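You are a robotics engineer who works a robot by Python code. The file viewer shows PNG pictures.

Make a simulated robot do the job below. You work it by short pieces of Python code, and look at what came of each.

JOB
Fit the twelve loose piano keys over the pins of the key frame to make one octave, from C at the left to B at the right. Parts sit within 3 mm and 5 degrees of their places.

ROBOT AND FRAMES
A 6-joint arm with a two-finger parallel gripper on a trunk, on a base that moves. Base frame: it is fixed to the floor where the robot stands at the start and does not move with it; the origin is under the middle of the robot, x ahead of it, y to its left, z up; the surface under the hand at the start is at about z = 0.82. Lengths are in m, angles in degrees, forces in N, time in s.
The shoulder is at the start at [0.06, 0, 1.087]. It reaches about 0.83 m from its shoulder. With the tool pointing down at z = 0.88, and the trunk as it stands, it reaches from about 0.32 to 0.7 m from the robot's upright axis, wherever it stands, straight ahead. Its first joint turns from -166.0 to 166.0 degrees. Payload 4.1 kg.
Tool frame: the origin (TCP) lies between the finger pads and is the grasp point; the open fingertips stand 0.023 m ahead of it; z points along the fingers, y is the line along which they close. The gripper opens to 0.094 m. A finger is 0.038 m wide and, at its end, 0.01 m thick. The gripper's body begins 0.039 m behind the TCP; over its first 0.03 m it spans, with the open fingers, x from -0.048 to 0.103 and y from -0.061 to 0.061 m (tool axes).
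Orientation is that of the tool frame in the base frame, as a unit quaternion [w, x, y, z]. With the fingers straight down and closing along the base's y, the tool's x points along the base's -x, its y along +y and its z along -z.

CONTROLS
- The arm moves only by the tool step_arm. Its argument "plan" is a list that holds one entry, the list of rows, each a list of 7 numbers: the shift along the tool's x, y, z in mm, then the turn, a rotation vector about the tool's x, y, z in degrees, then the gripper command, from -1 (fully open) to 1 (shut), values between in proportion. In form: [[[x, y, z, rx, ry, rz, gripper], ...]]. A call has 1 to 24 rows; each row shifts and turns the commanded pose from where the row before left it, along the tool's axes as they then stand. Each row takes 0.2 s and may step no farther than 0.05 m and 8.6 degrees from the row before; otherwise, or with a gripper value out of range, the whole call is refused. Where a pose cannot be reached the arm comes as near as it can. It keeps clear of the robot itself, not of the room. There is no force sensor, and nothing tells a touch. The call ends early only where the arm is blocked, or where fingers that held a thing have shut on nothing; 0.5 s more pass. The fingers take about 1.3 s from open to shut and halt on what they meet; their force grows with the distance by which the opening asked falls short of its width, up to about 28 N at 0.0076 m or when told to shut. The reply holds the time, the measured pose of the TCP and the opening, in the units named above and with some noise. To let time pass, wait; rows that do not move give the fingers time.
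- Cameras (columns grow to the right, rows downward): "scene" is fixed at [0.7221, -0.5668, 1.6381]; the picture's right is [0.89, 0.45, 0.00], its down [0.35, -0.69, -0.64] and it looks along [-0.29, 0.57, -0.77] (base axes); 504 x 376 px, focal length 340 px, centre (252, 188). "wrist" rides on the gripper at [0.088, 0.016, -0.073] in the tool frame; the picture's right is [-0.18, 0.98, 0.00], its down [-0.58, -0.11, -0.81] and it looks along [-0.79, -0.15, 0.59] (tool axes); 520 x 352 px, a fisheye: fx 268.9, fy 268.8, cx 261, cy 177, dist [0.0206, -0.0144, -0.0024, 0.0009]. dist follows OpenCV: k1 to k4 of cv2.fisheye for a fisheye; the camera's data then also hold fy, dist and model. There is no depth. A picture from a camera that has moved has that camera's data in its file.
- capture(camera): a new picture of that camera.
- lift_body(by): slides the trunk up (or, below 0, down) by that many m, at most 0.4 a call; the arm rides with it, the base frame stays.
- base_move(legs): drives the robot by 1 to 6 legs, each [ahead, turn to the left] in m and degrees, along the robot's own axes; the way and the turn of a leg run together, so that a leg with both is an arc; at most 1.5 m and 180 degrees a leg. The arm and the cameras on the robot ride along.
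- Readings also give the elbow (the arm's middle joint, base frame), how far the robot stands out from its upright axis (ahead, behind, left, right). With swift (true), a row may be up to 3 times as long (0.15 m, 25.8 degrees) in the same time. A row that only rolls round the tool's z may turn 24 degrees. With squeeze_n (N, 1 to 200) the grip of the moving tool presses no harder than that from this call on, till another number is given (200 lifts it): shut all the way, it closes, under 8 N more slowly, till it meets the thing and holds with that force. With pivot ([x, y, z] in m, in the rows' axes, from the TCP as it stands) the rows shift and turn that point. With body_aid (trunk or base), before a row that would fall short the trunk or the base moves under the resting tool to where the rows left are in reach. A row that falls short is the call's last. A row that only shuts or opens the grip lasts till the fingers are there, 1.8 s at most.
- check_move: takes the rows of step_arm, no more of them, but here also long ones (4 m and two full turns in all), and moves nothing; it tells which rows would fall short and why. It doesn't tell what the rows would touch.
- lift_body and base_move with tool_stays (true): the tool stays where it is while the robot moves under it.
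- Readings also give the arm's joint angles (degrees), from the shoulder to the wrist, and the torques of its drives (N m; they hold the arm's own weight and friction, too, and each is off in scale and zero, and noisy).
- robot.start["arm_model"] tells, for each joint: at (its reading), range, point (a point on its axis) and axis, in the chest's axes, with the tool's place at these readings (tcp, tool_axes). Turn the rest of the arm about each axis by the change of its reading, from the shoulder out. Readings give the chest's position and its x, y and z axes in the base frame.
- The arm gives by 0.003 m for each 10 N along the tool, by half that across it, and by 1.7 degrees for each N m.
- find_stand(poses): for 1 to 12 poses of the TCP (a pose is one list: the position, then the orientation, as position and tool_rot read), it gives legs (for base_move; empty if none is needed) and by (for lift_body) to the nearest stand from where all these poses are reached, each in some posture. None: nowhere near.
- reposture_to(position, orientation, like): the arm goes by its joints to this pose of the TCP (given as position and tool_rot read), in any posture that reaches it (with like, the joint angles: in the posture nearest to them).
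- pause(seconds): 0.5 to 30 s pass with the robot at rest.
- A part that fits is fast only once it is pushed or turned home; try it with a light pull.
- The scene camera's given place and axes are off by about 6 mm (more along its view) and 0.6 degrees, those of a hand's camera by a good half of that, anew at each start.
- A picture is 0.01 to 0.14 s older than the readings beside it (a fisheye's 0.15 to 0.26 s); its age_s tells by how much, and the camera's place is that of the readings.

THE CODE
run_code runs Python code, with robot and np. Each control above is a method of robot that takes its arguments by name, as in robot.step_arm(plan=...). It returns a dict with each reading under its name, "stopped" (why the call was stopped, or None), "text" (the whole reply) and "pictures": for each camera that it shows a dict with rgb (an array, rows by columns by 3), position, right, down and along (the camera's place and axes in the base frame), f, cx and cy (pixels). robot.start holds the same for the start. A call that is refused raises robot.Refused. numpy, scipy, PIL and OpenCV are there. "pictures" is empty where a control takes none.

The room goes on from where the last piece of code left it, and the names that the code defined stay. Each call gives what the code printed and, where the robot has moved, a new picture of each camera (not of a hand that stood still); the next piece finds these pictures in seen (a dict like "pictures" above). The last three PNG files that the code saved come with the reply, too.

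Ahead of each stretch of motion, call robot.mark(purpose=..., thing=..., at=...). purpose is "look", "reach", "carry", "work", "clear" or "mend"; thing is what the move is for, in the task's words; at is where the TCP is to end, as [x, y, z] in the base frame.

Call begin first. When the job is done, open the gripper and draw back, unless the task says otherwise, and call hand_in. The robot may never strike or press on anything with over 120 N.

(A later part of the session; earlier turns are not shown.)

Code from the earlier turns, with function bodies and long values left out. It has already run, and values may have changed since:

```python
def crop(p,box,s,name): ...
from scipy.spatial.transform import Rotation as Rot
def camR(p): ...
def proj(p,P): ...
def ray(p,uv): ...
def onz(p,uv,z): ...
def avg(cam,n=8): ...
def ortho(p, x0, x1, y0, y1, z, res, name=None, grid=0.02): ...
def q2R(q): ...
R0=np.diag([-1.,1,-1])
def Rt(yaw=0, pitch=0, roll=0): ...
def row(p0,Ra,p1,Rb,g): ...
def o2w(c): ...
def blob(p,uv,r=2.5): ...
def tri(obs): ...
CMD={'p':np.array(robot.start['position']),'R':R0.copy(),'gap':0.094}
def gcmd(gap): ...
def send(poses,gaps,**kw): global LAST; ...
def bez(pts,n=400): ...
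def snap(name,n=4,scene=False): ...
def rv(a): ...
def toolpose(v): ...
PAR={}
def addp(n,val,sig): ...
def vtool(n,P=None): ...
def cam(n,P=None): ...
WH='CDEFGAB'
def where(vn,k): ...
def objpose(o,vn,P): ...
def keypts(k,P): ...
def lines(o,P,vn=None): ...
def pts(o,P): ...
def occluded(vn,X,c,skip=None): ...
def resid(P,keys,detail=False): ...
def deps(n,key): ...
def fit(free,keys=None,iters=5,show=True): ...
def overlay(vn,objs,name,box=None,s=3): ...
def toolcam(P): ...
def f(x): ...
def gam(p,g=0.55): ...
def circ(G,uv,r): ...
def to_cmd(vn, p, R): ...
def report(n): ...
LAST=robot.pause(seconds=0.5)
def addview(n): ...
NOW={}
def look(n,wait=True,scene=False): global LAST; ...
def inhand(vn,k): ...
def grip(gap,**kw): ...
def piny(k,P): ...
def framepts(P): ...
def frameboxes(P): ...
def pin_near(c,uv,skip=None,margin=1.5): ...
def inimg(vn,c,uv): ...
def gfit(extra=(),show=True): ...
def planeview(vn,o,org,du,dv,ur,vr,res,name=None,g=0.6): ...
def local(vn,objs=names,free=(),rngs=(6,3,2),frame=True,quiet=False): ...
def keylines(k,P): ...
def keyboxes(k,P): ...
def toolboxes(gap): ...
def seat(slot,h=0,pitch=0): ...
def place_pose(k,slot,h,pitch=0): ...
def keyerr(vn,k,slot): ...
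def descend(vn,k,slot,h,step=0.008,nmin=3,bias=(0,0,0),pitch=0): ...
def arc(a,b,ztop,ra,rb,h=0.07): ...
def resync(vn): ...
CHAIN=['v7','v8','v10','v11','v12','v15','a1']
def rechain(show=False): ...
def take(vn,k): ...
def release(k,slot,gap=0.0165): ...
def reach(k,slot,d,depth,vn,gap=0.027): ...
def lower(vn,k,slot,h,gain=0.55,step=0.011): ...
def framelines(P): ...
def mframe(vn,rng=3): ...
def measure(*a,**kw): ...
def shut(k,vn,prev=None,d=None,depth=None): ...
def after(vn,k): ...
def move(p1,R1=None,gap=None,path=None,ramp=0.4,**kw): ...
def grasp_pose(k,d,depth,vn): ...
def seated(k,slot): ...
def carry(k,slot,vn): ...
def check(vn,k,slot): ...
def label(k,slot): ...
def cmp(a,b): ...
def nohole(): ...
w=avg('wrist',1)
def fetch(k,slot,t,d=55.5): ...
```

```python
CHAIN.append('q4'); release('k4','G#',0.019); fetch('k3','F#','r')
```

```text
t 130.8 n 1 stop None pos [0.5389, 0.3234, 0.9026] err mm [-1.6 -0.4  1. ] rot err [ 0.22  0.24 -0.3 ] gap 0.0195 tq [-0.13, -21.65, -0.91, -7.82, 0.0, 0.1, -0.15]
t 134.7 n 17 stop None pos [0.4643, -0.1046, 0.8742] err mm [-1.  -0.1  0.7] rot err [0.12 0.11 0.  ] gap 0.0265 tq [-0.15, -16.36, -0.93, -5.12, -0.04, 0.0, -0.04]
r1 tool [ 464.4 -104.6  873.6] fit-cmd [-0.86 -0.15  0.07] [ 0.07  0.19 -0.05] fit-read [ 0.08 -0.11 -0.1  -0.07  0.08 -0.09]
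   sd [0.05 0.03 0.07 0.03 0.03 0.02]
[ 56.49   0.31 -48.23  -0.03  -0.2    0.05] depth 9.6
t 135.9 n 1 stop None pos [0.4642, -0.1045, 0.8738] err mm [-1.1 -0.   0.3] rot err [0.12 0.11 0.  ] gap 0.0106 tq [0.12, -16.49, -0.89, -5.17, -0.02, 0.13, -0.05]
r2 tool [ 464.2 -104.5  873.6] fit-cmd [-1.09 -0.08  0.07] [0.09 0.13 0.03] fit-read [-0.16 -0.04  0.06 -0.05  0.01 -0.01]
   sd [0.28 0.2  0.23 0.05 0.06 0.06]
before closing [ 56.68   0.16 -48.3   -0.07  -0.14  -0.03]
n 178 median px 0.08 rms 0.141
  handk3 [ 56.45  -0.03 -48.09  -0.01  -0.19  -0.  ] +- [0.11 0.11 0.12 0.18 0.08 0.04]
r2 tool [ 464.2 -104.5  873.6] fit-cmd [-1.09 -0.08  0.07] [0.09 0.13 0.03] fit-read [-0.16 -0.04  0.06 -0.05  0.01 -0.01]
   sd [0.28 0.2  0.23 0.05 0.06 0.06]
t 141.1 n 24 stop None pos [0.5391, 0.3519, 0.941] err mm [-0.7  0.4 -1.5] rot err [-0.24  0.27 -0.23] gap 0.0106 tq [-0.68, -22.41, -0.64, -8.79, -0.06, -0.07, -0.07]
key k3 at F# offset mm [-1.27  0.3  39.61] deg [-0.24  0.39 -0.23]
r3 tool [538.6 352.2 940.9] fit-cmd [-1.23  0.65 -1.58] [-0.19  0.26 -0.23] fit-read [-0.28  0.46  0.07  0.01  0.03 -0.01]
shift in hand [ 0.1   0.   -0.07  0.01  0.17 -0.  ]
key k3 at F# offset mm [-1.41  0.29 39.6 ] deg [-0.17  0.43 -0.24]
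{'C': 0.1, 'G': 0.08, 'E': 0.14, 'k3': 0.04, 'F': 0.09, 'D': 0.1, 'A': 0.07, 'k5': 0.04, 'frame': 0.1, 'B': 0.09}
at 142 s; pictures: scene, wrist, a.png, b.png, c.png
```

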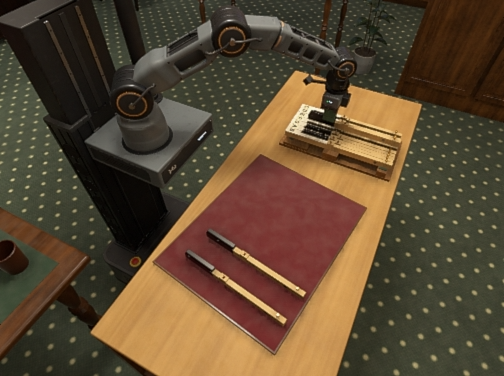

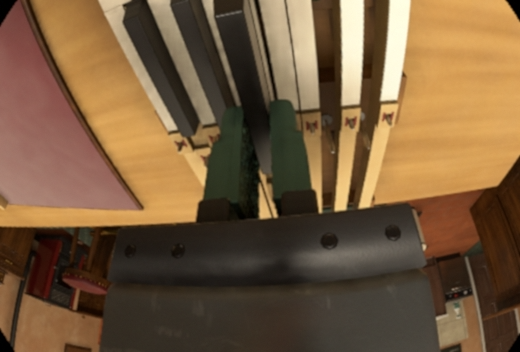

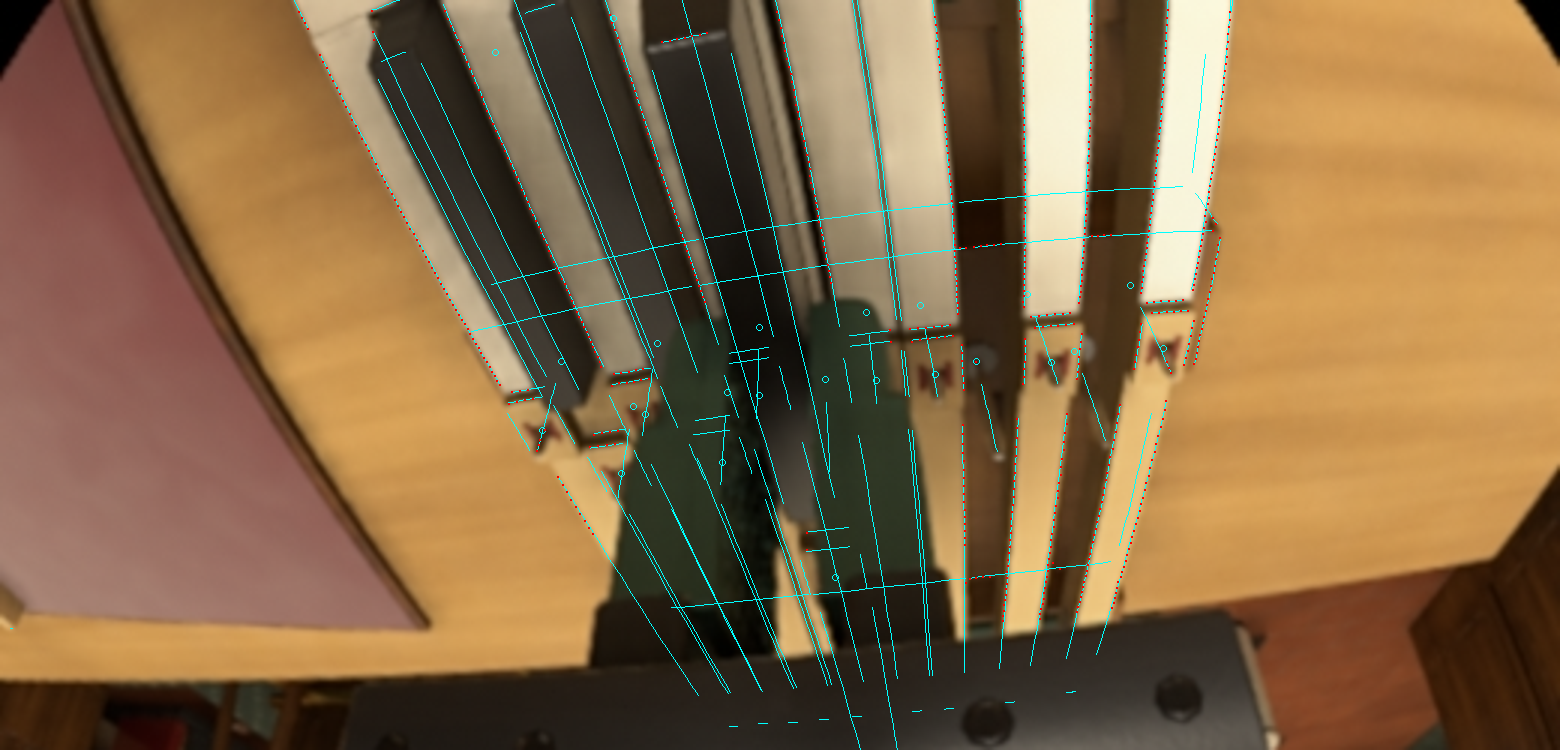

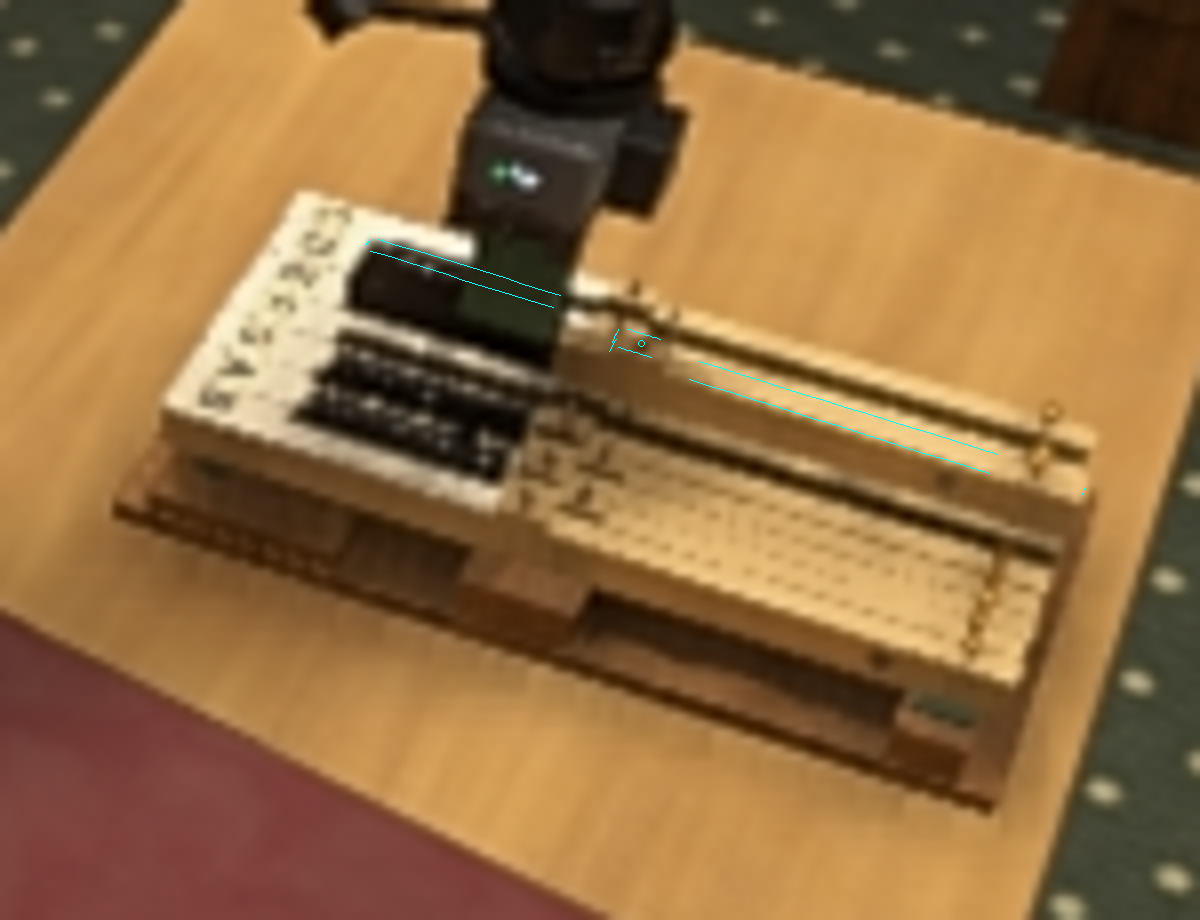

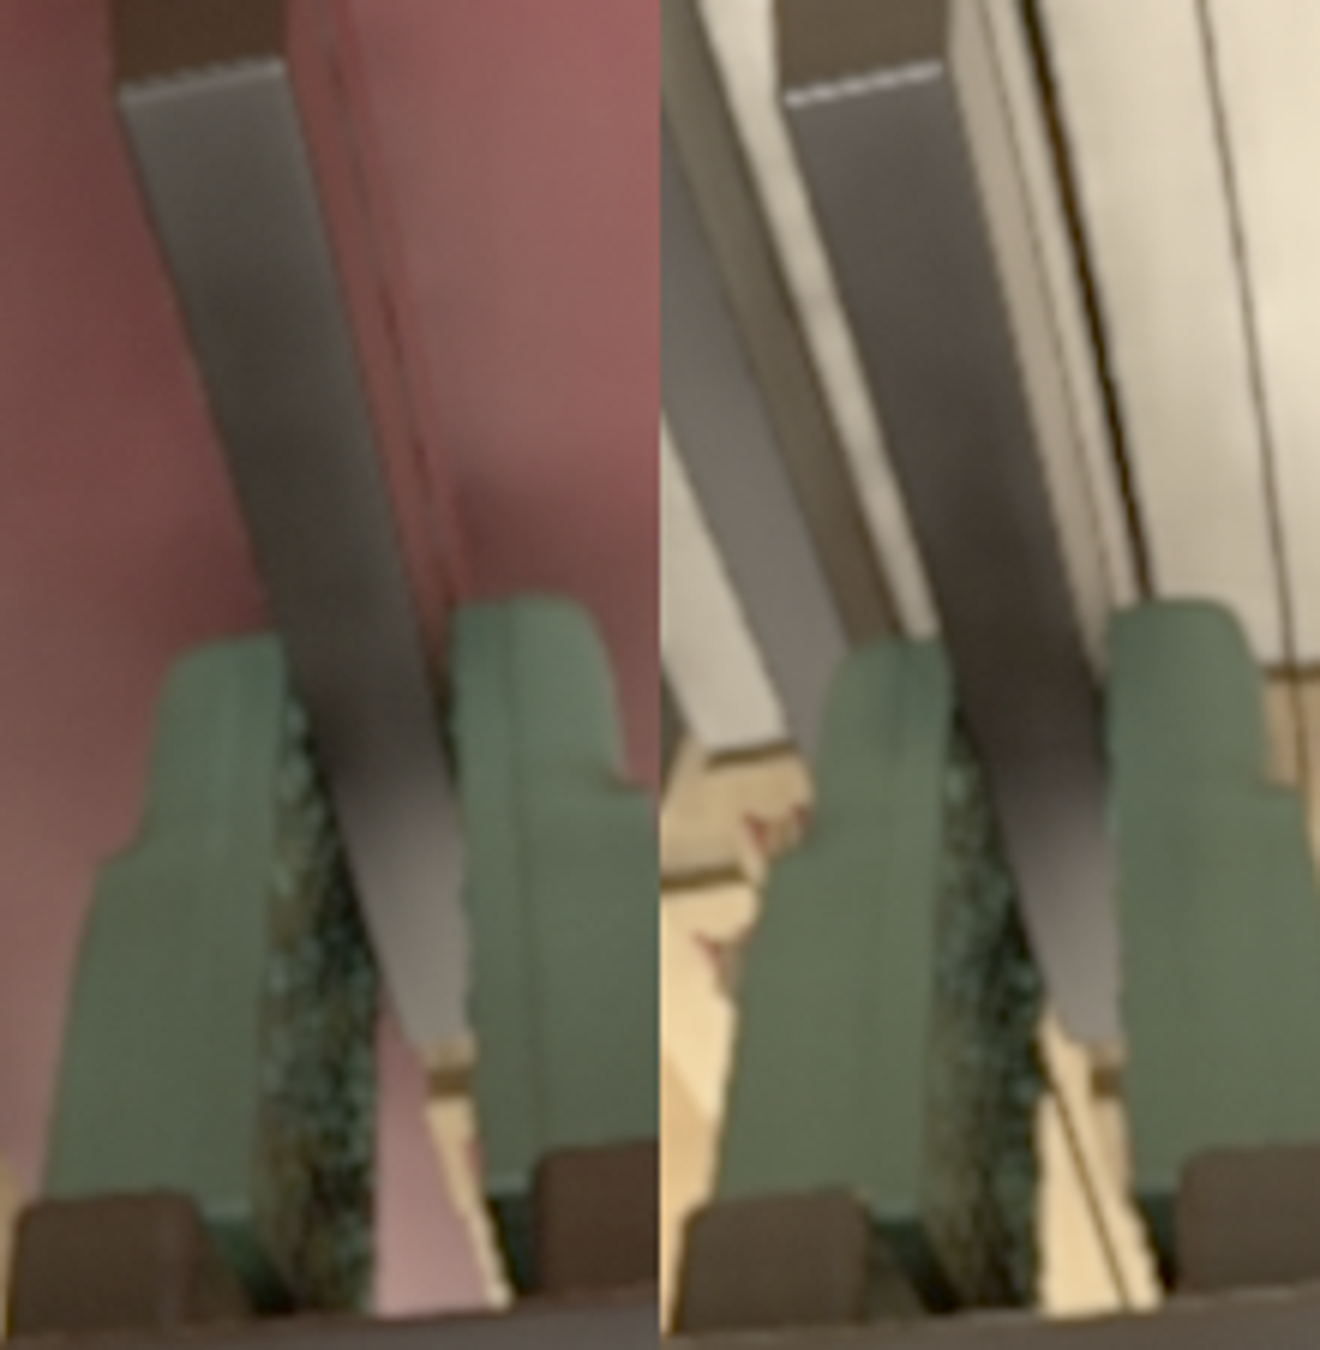

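```python
def lane(vn,slot):
    i=WH.index(slot[0]); q,Q=seat(slot); out=[]
    for u in(-100,21,198):
        e=[]
        for k,s in((WH[i],-1),(WH[i+1],1)):
            p,R=objpose(k,vn,PAR); e.append((Q.T@(p+R@np.array([u,s*6.25,21.7])/1000-q))[1]*1000+s*6.25)
        out.append(e)
    out=np.array(out); print('room left/right at front, pin, rear',out.round(2).tolist()); return out
def lowerk(vn,k,slot,h=0.3,gain=0.55,step=0.009):
    L=lane(vn,slot); yaw=np.clip(np.degrees(L[2].mean()/177),-.15,.15)
    p,R=place_pose(k,slot,h); q,Q=seat(slot,h); Z=rv([0,0,yaw]); p=q+Z@(p-q); R=Z@R
    pc,Rc=to_cmd(vn,p,R); c0=CMD['p'].copy()
    xy=p[:2]+gain*(pc-p)[:2]; z=0.3*pc[2]+0.7*p[2]; Rn=Rot.from_rotvec(np.array([.5,.5,.85])*Rot.from_matrix(Rc@R.T).as_rotvec()).as_matrix()@R
    n=int(np.ceil((c0[2]-z)/step/0.7))+1; u=(np.arange(n)+0.5)/n; v=np.sin(np.pi/2*np.minimum(1,np.minimum(u/0.45,(1-u)/0.3)))**2; f=np.cumsum(v)/v.sum()
    r=send([(np.r_[xy,c0[2]+(z-c0[2])*x],Rn) for x in f],[CMD['gap']]*n)
    if r['stopped']:
        CMD['p']=np.array(r['position']); CMD['R']=q2R(r['tool_rot']); raise RuntimeError(r['stopped'])
lowerk('r3','k3','F#'); e=check('r4','k3','F#'); cmp('r3','r4')
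```

```text
room left/right at front, pin, rear [[1.84, -1.06], [1.61, -0.72], [1.28, -0.23]]
t 143.4 n 8 stop None pos [0.5394, 0.3514, 0.9033] err mm [-0.9  0.4  1.6] rot err [ 0.14  0.12 -0.13] gap 0.0106 tq [0.28, -21.91, -0.61, -6.89, -0.53, 0.45, -0.17]
r4 tool [539.7 351.  901.5] fit-cmd [-0.56 -0.05 -0.11] [ 0.25  0.14 -0.25] fit-read [ 0.09 -0.25 -0.48  0.08  0.07 -0.01]
shift in hand [ 0.05  0.   -0.07  0.   -0.    0.  ] tq [1.01, -22.06, -0.78, -6.99, -0.44, 0.37, -0.14]
key k3 at F# offset mm [ 0.16 -0.17  0.59] deg [0.34 0.01 0.1 ]
at 144 s; pictures: scene, wrist, a.png, b.png, c.png
```

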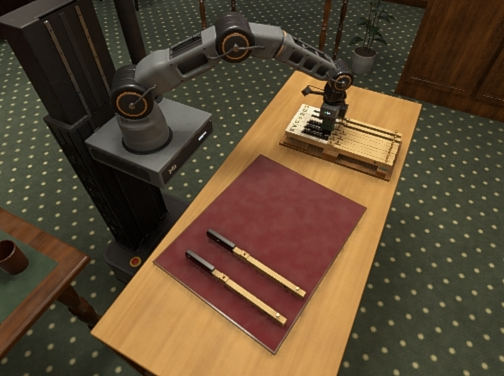

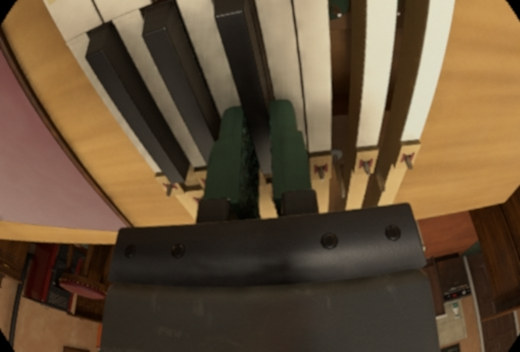

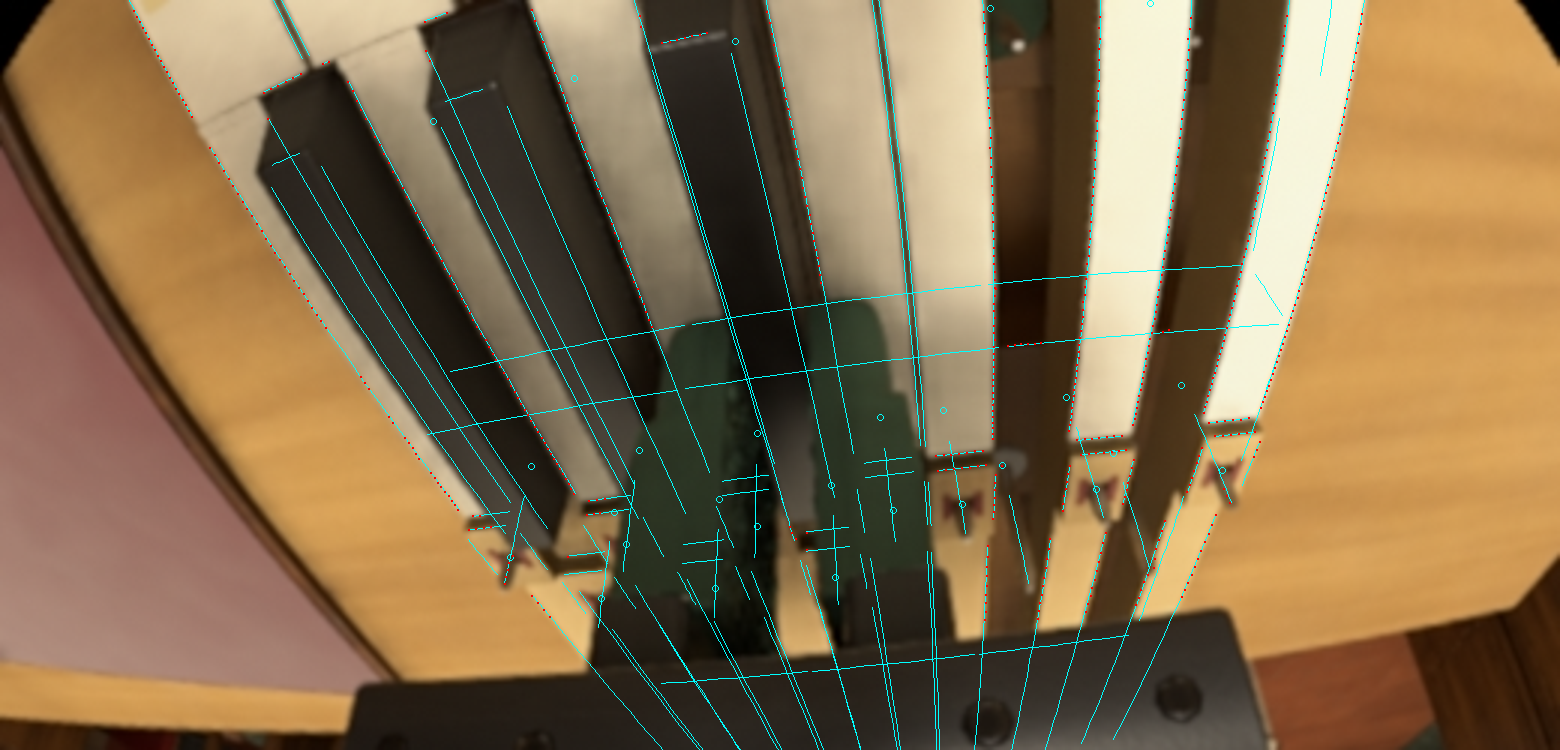

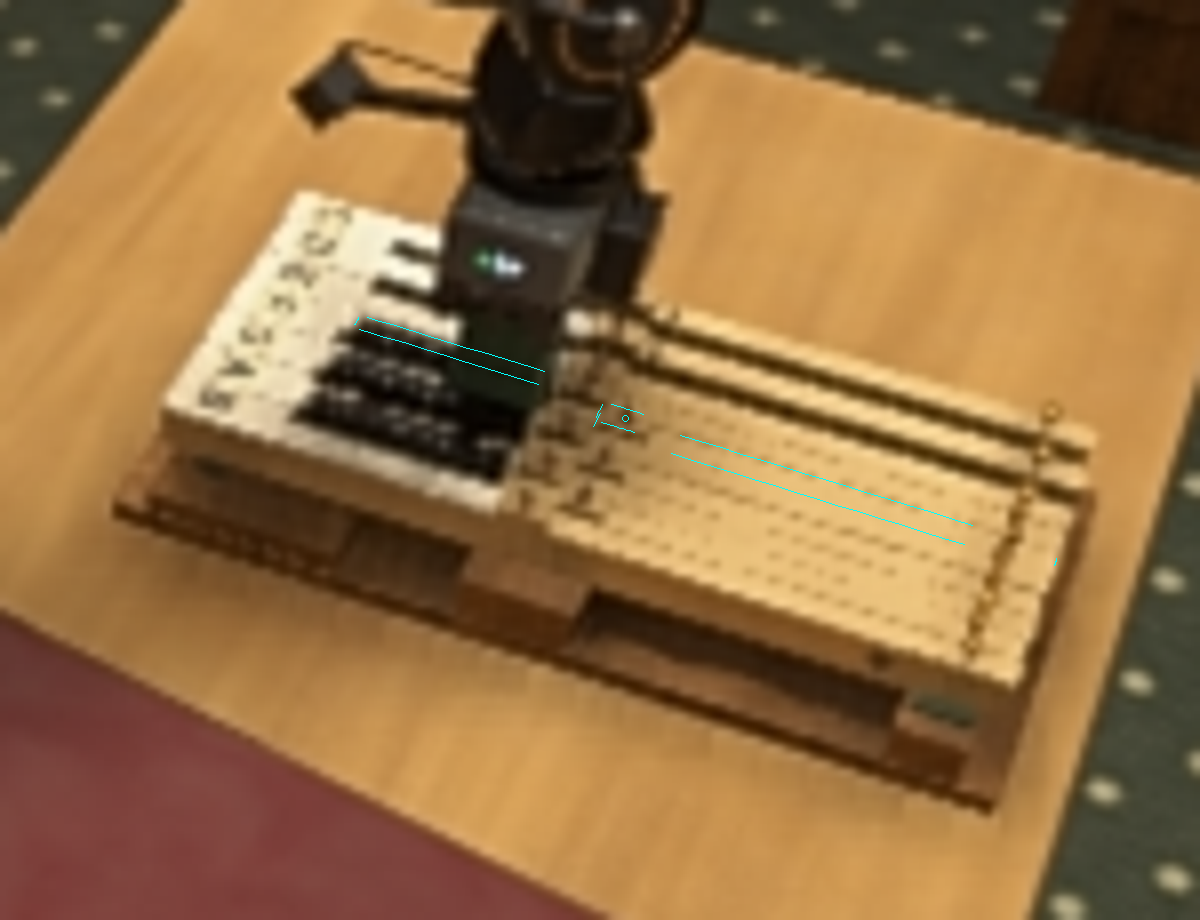

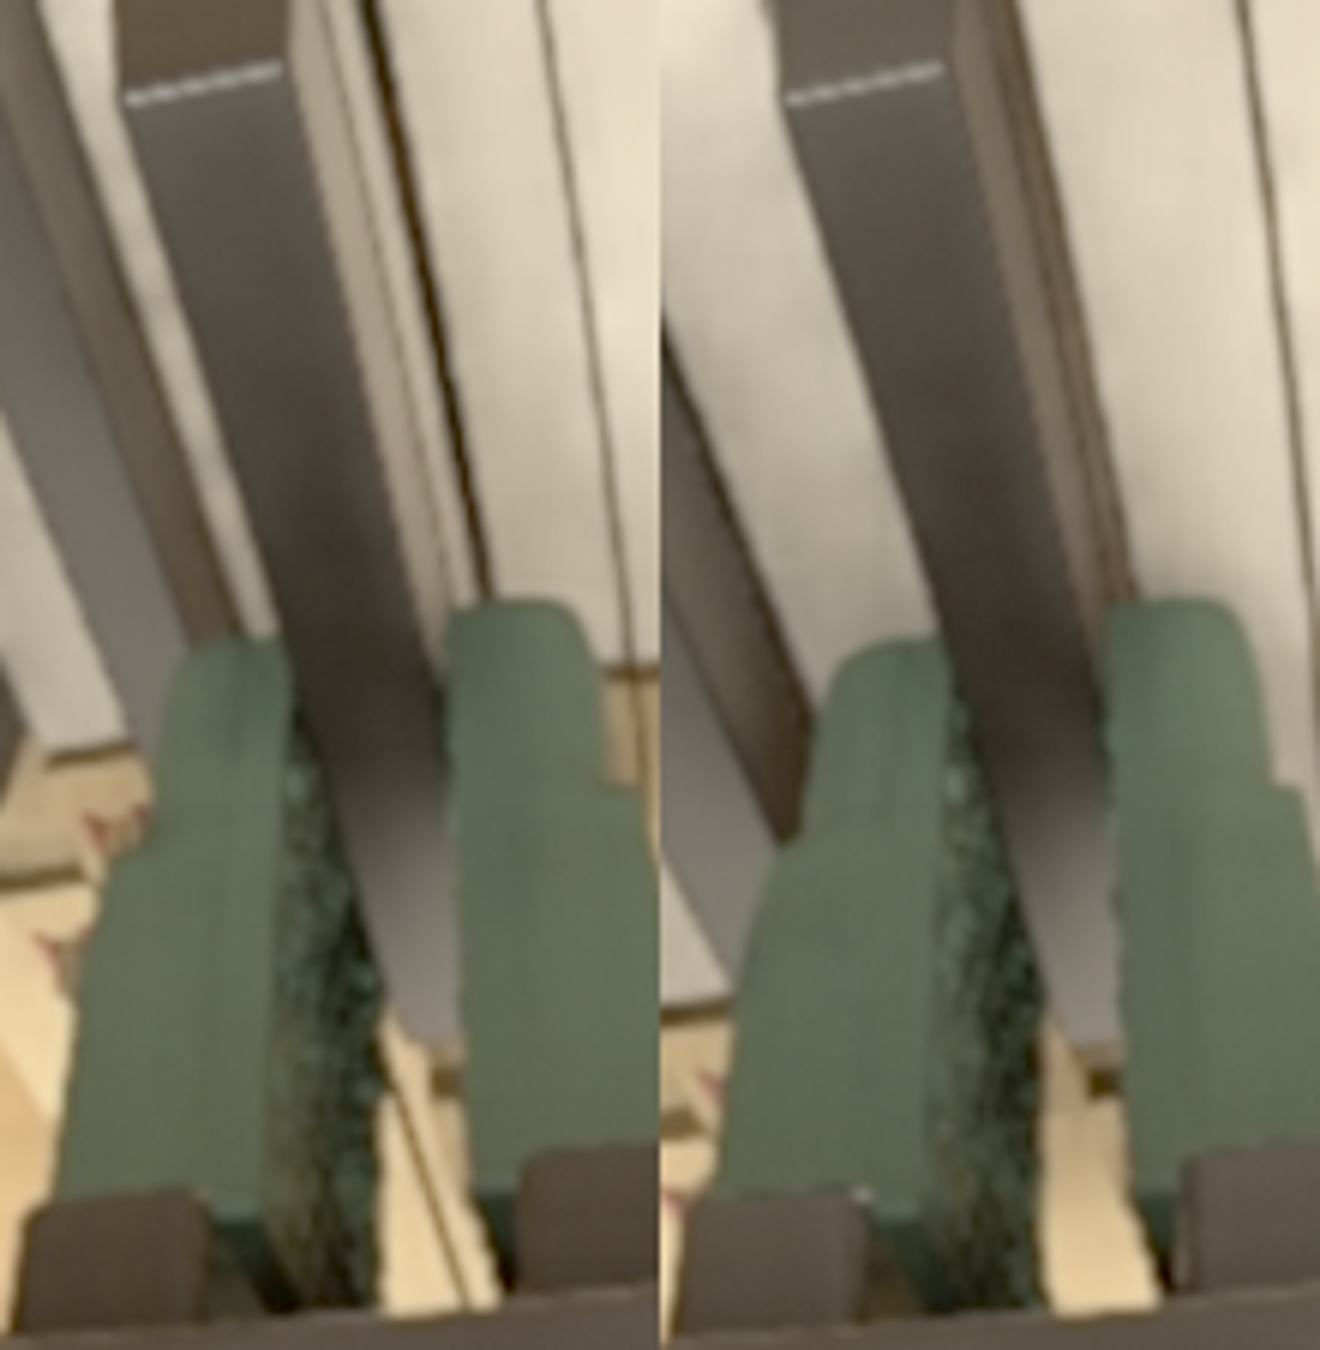

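```python
q,Q=seat('C#',54); print(robot.check_move(plan=[[[float(v) for v in row(CMD['p'],CMD['R'],q+[-0.054,0.001,0.048],Q@R0,1)]]])['text'])
release('k3','F#',0.019); fetch('k2','C#','s',d=57.5)
```

```text
every row is in reach
t 144.8 n 1 stop None pos [0.5407, 0.3499, 0.9008] err mm [ 0.4 -1.1 -0.9] rot err [0.25 0.23 0.22] gap 0.0193 tq [-0.41, -22.23, -0.7, -8.0, -0.07, 0.08, -0.1]
t 149.2 n 21 stop None pos [0.4524, -0.1822, 0.8732] err mm [ 1.2  1.  -0.3] rot err [-0.01 -0.11  0.01] gap 0.0264 tq [-0.35, -17.04, -0.79, -5.61, -0.04, -0.01, -0.06]
s1 tool [ 452.8 -182.7  872.6] fit-cmd [ 1.54  0.56 -0.92] [-0.1  -0.06  0.02] fit-read [ 0.71 -0.06 -0.88 -0.04  0.12 -0.01]
   sd [0.06 0.04 0.09 0.05 0.04 0.03]
[ 56.01  -0.74 -47.51   0.09   0.07  -0.02] depth 10.4
t 150.7 n 1 stop None pos [0.4519, -0.1823, 0.8734] err mm [ 0.7  0.9 -0.1] rot err [-0.01 -0.11  0.01] gap 0.0106 tq [-0.02, -16.87, -0.86, -5.94, 0.06, -0.04, -0.14]
s2 tool [ 451.6 -182.3  873.2] fit-cmd [ 0.34  0.87 -0.32] [-0.06 -0.16  0.05] fit-read [ 0.01  0.45 -0.28  0.    0.02  0.03]
   sd [0.37 0.37 0.31 0.09 0.07 0.08]
before closing [ 57.15  -0.94 -48.22   0.03   0.17  -0.05]
n 119 median px 0.103 rms 0.209
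  handk2 [ 56.69  -0.14 -47.82   0.05  -0.01  -0.18] +- [0.12 0.11 0.13 0.18 0.08 0.05]
s2 tool [ 451.6 -182.3  873.2] fit-cmd [ 0.34  0.87 -0.32] [-0.06 -0.16  0.05] fit-read [ 0.01  0.45 -0.28  0.    0.02  0.03]
   sd [0.37 0.37 0.31 0.09 0.07 0.08]
t 155.7 n 24 stop None pos [0.5399, 0.4211, 0.9412] err mm [ 0.6  1.  -0.8] rot err [ 0.16 -0.01 -0.07] gap 0.0106 tq [-0.49, -25.18, -0.63, -8.23, -0.02, -0.08, -0.05]
key k2 at C# offset mm [ 0.07  1.   40.03] deg [0.03 0.15 0.01]
s3 tool [539.3 421.1 940.6] fit-cmd [-0.03  0.99 -1.46] [ 0.06  0.05 -0.01] fit-read [-0.08  0.12 -0.23 -0.07 -0.03  0.06]
shift in hand [ 0.14 -0.    0.07 -0.02  0.17  0.01]
key k2 at C# offset mm [ 0.03  1.03 40.07] deg [ 0.05  0.21 -0.01]
{'C': 0.13, 'k2': 0.09, 'k4': 0.04, 'G': 0.15, 'E': 0.09, 'k3': 0.08, 'F': 0.06, 'D': 0.07, 'A': 0.08, 'k5': 0.05, 'frame': 0.15, 'B': 0.11}
at 156 s; pictures: scene, wrist, a.png, b.png, c.png
```

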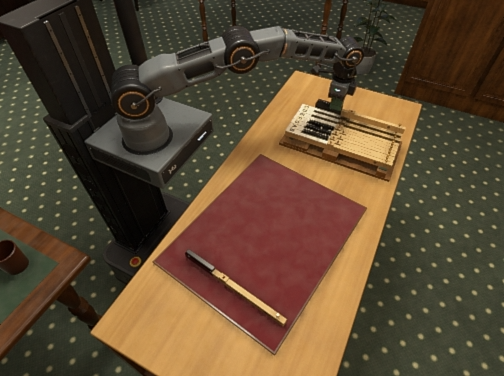

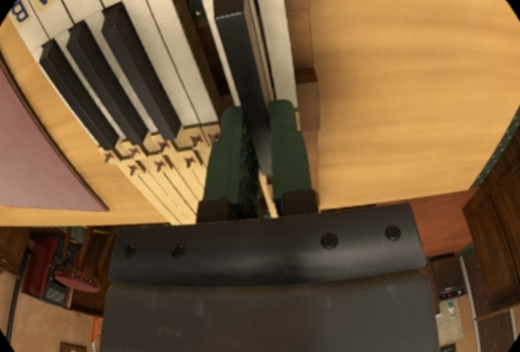

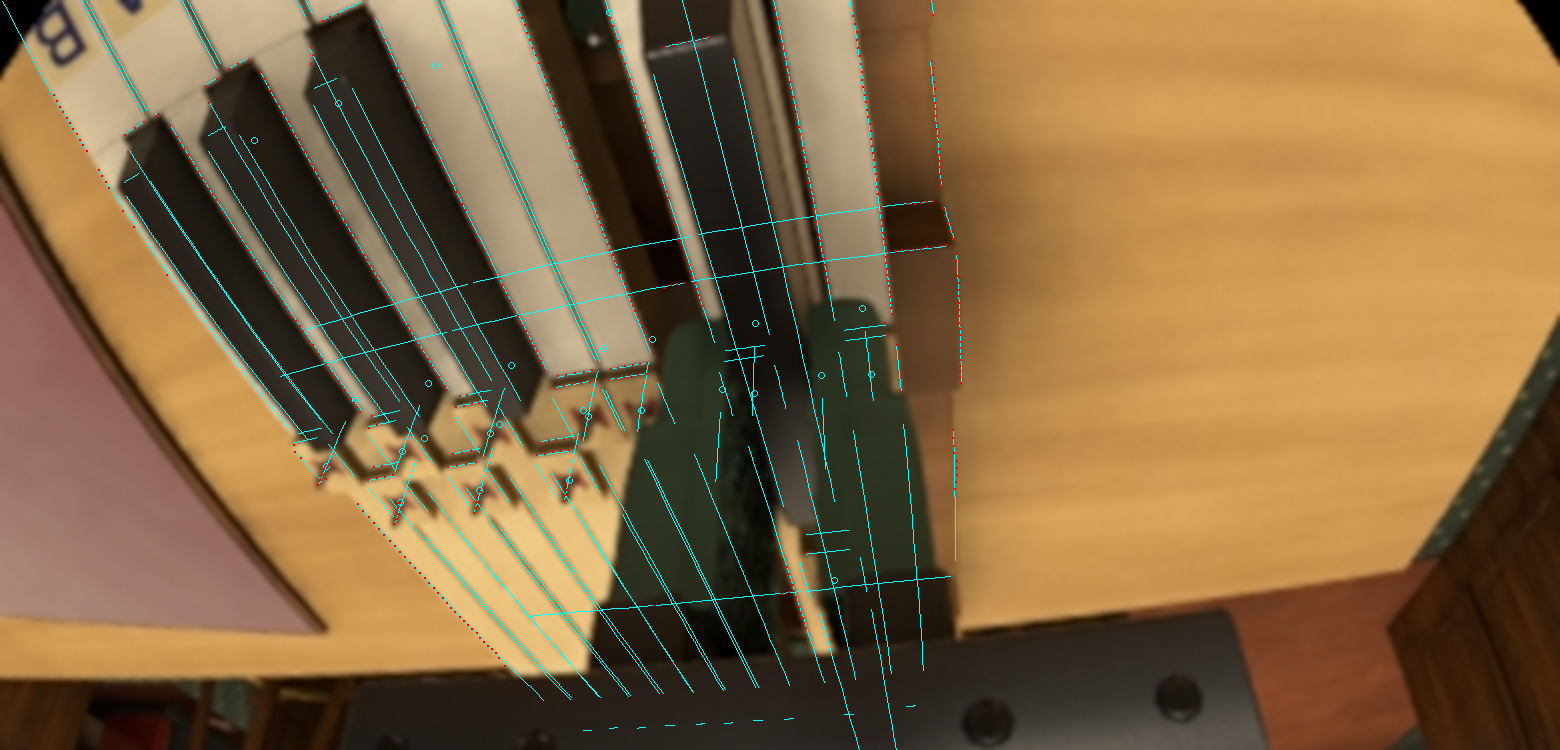

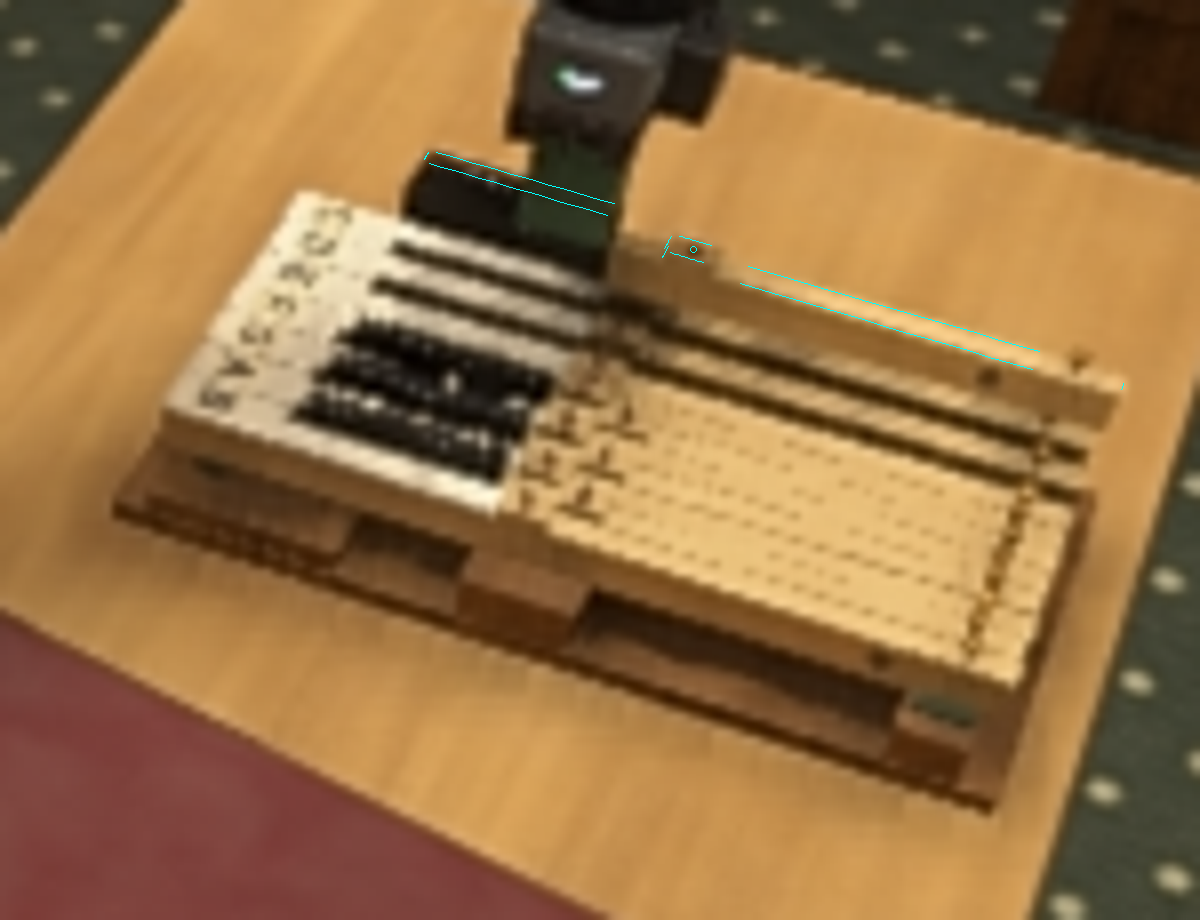

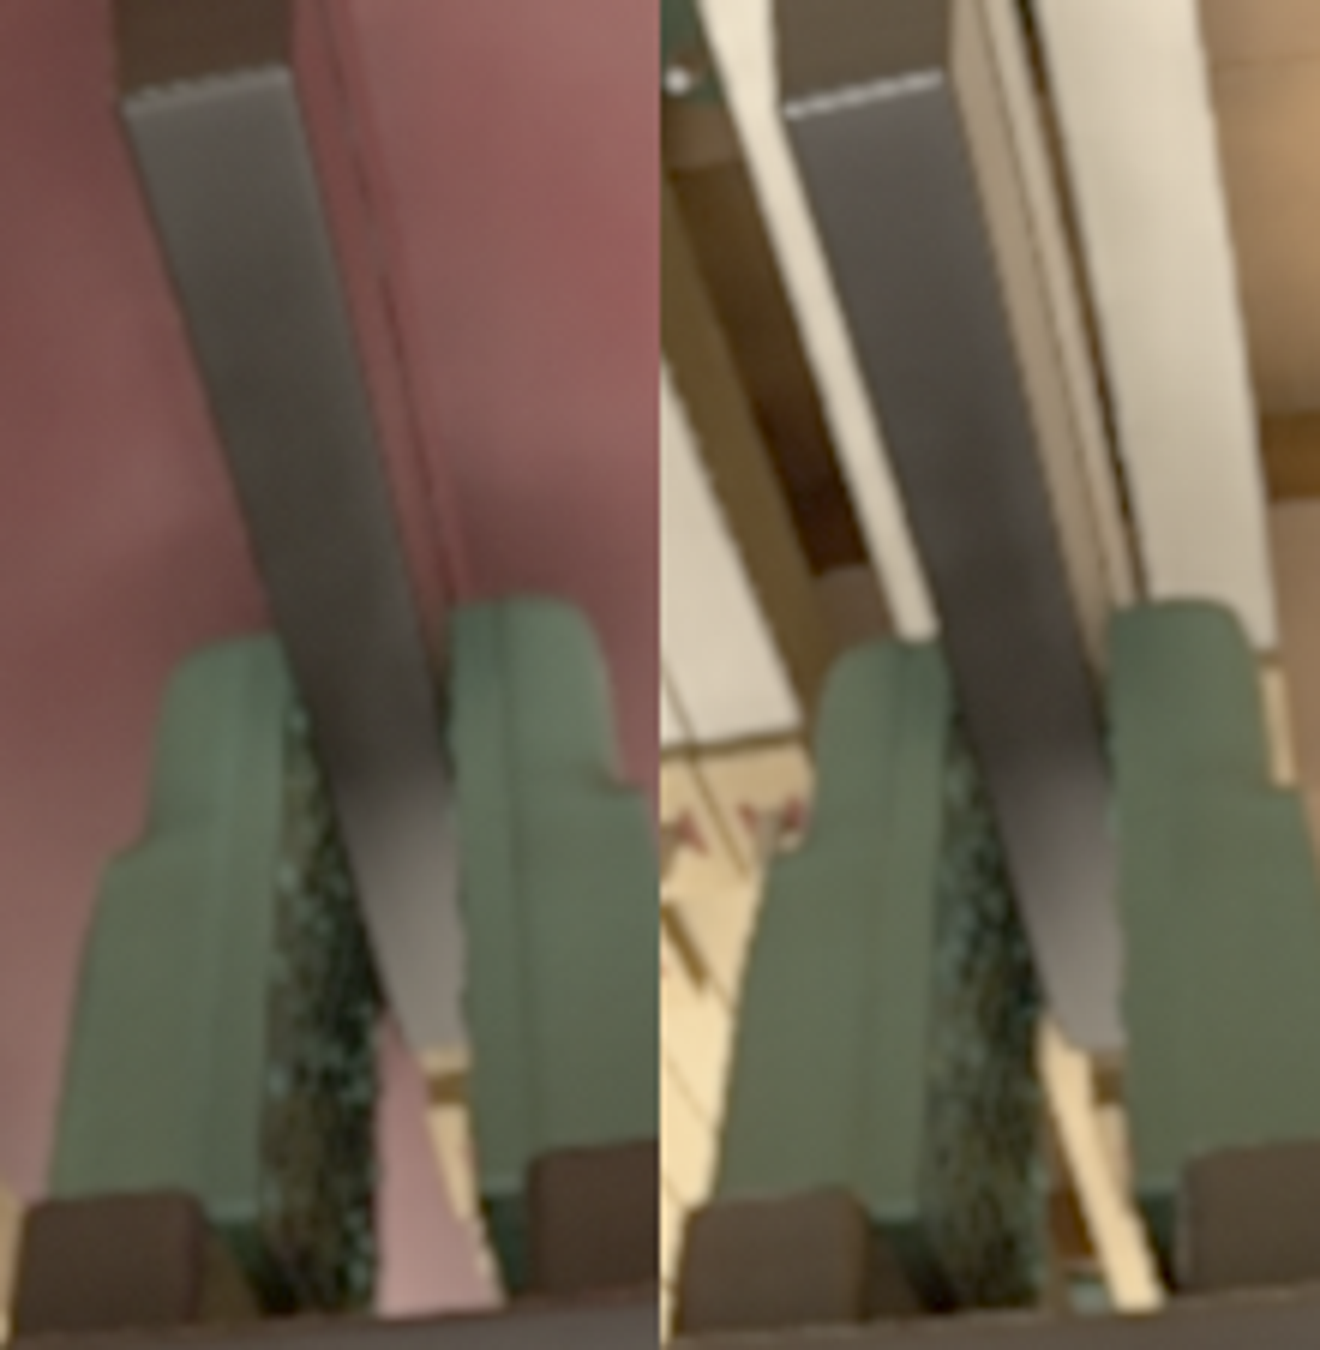

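```python
PAR[NOW['k2']][5]=-0.08; PAR[NOW['k2']][1]=-0.07
lowerk('s3','k2','C#',gain=0.5); e=check('s4','k2','C#'); cmp('s3','s4')
```

```text
room left/right at front, pin, rear [[1.66, -0.67], [1.4, -0.96], [1.03, -1.37]]
t 158.1 n 8 stop None pos [0.5399, 0.4216, 0.9013] err mm [0.8 1.9 0.3] rot err [ 0.06  0.06 -0.05] gap 0.0106 tq [0.68, -23.52, -0.6, -7.78, -0.45, -0.6, -0.12]
s4 tool [539.5 420.7 900.6] fit-cmd [ 0.43  0.97 -0.41] [0.03 0.02 0.03] fit-read [ 0.32 -0.23 -0.68 -0.01 -0.06  0.07]
shift in hand [ 0.06 -0.    0.13 -0.02 -0.13  0.02] tq [0.55, -22.71, -0.43, -8.04, -0.34, -0.48, -0.11]
key k2 at C# offset mm [0.5  0.51 0.46] deg [-0.02 -0.13  0.01]
at 159 s; pictures: scene, wrist, a.png, b.png, c.png
```

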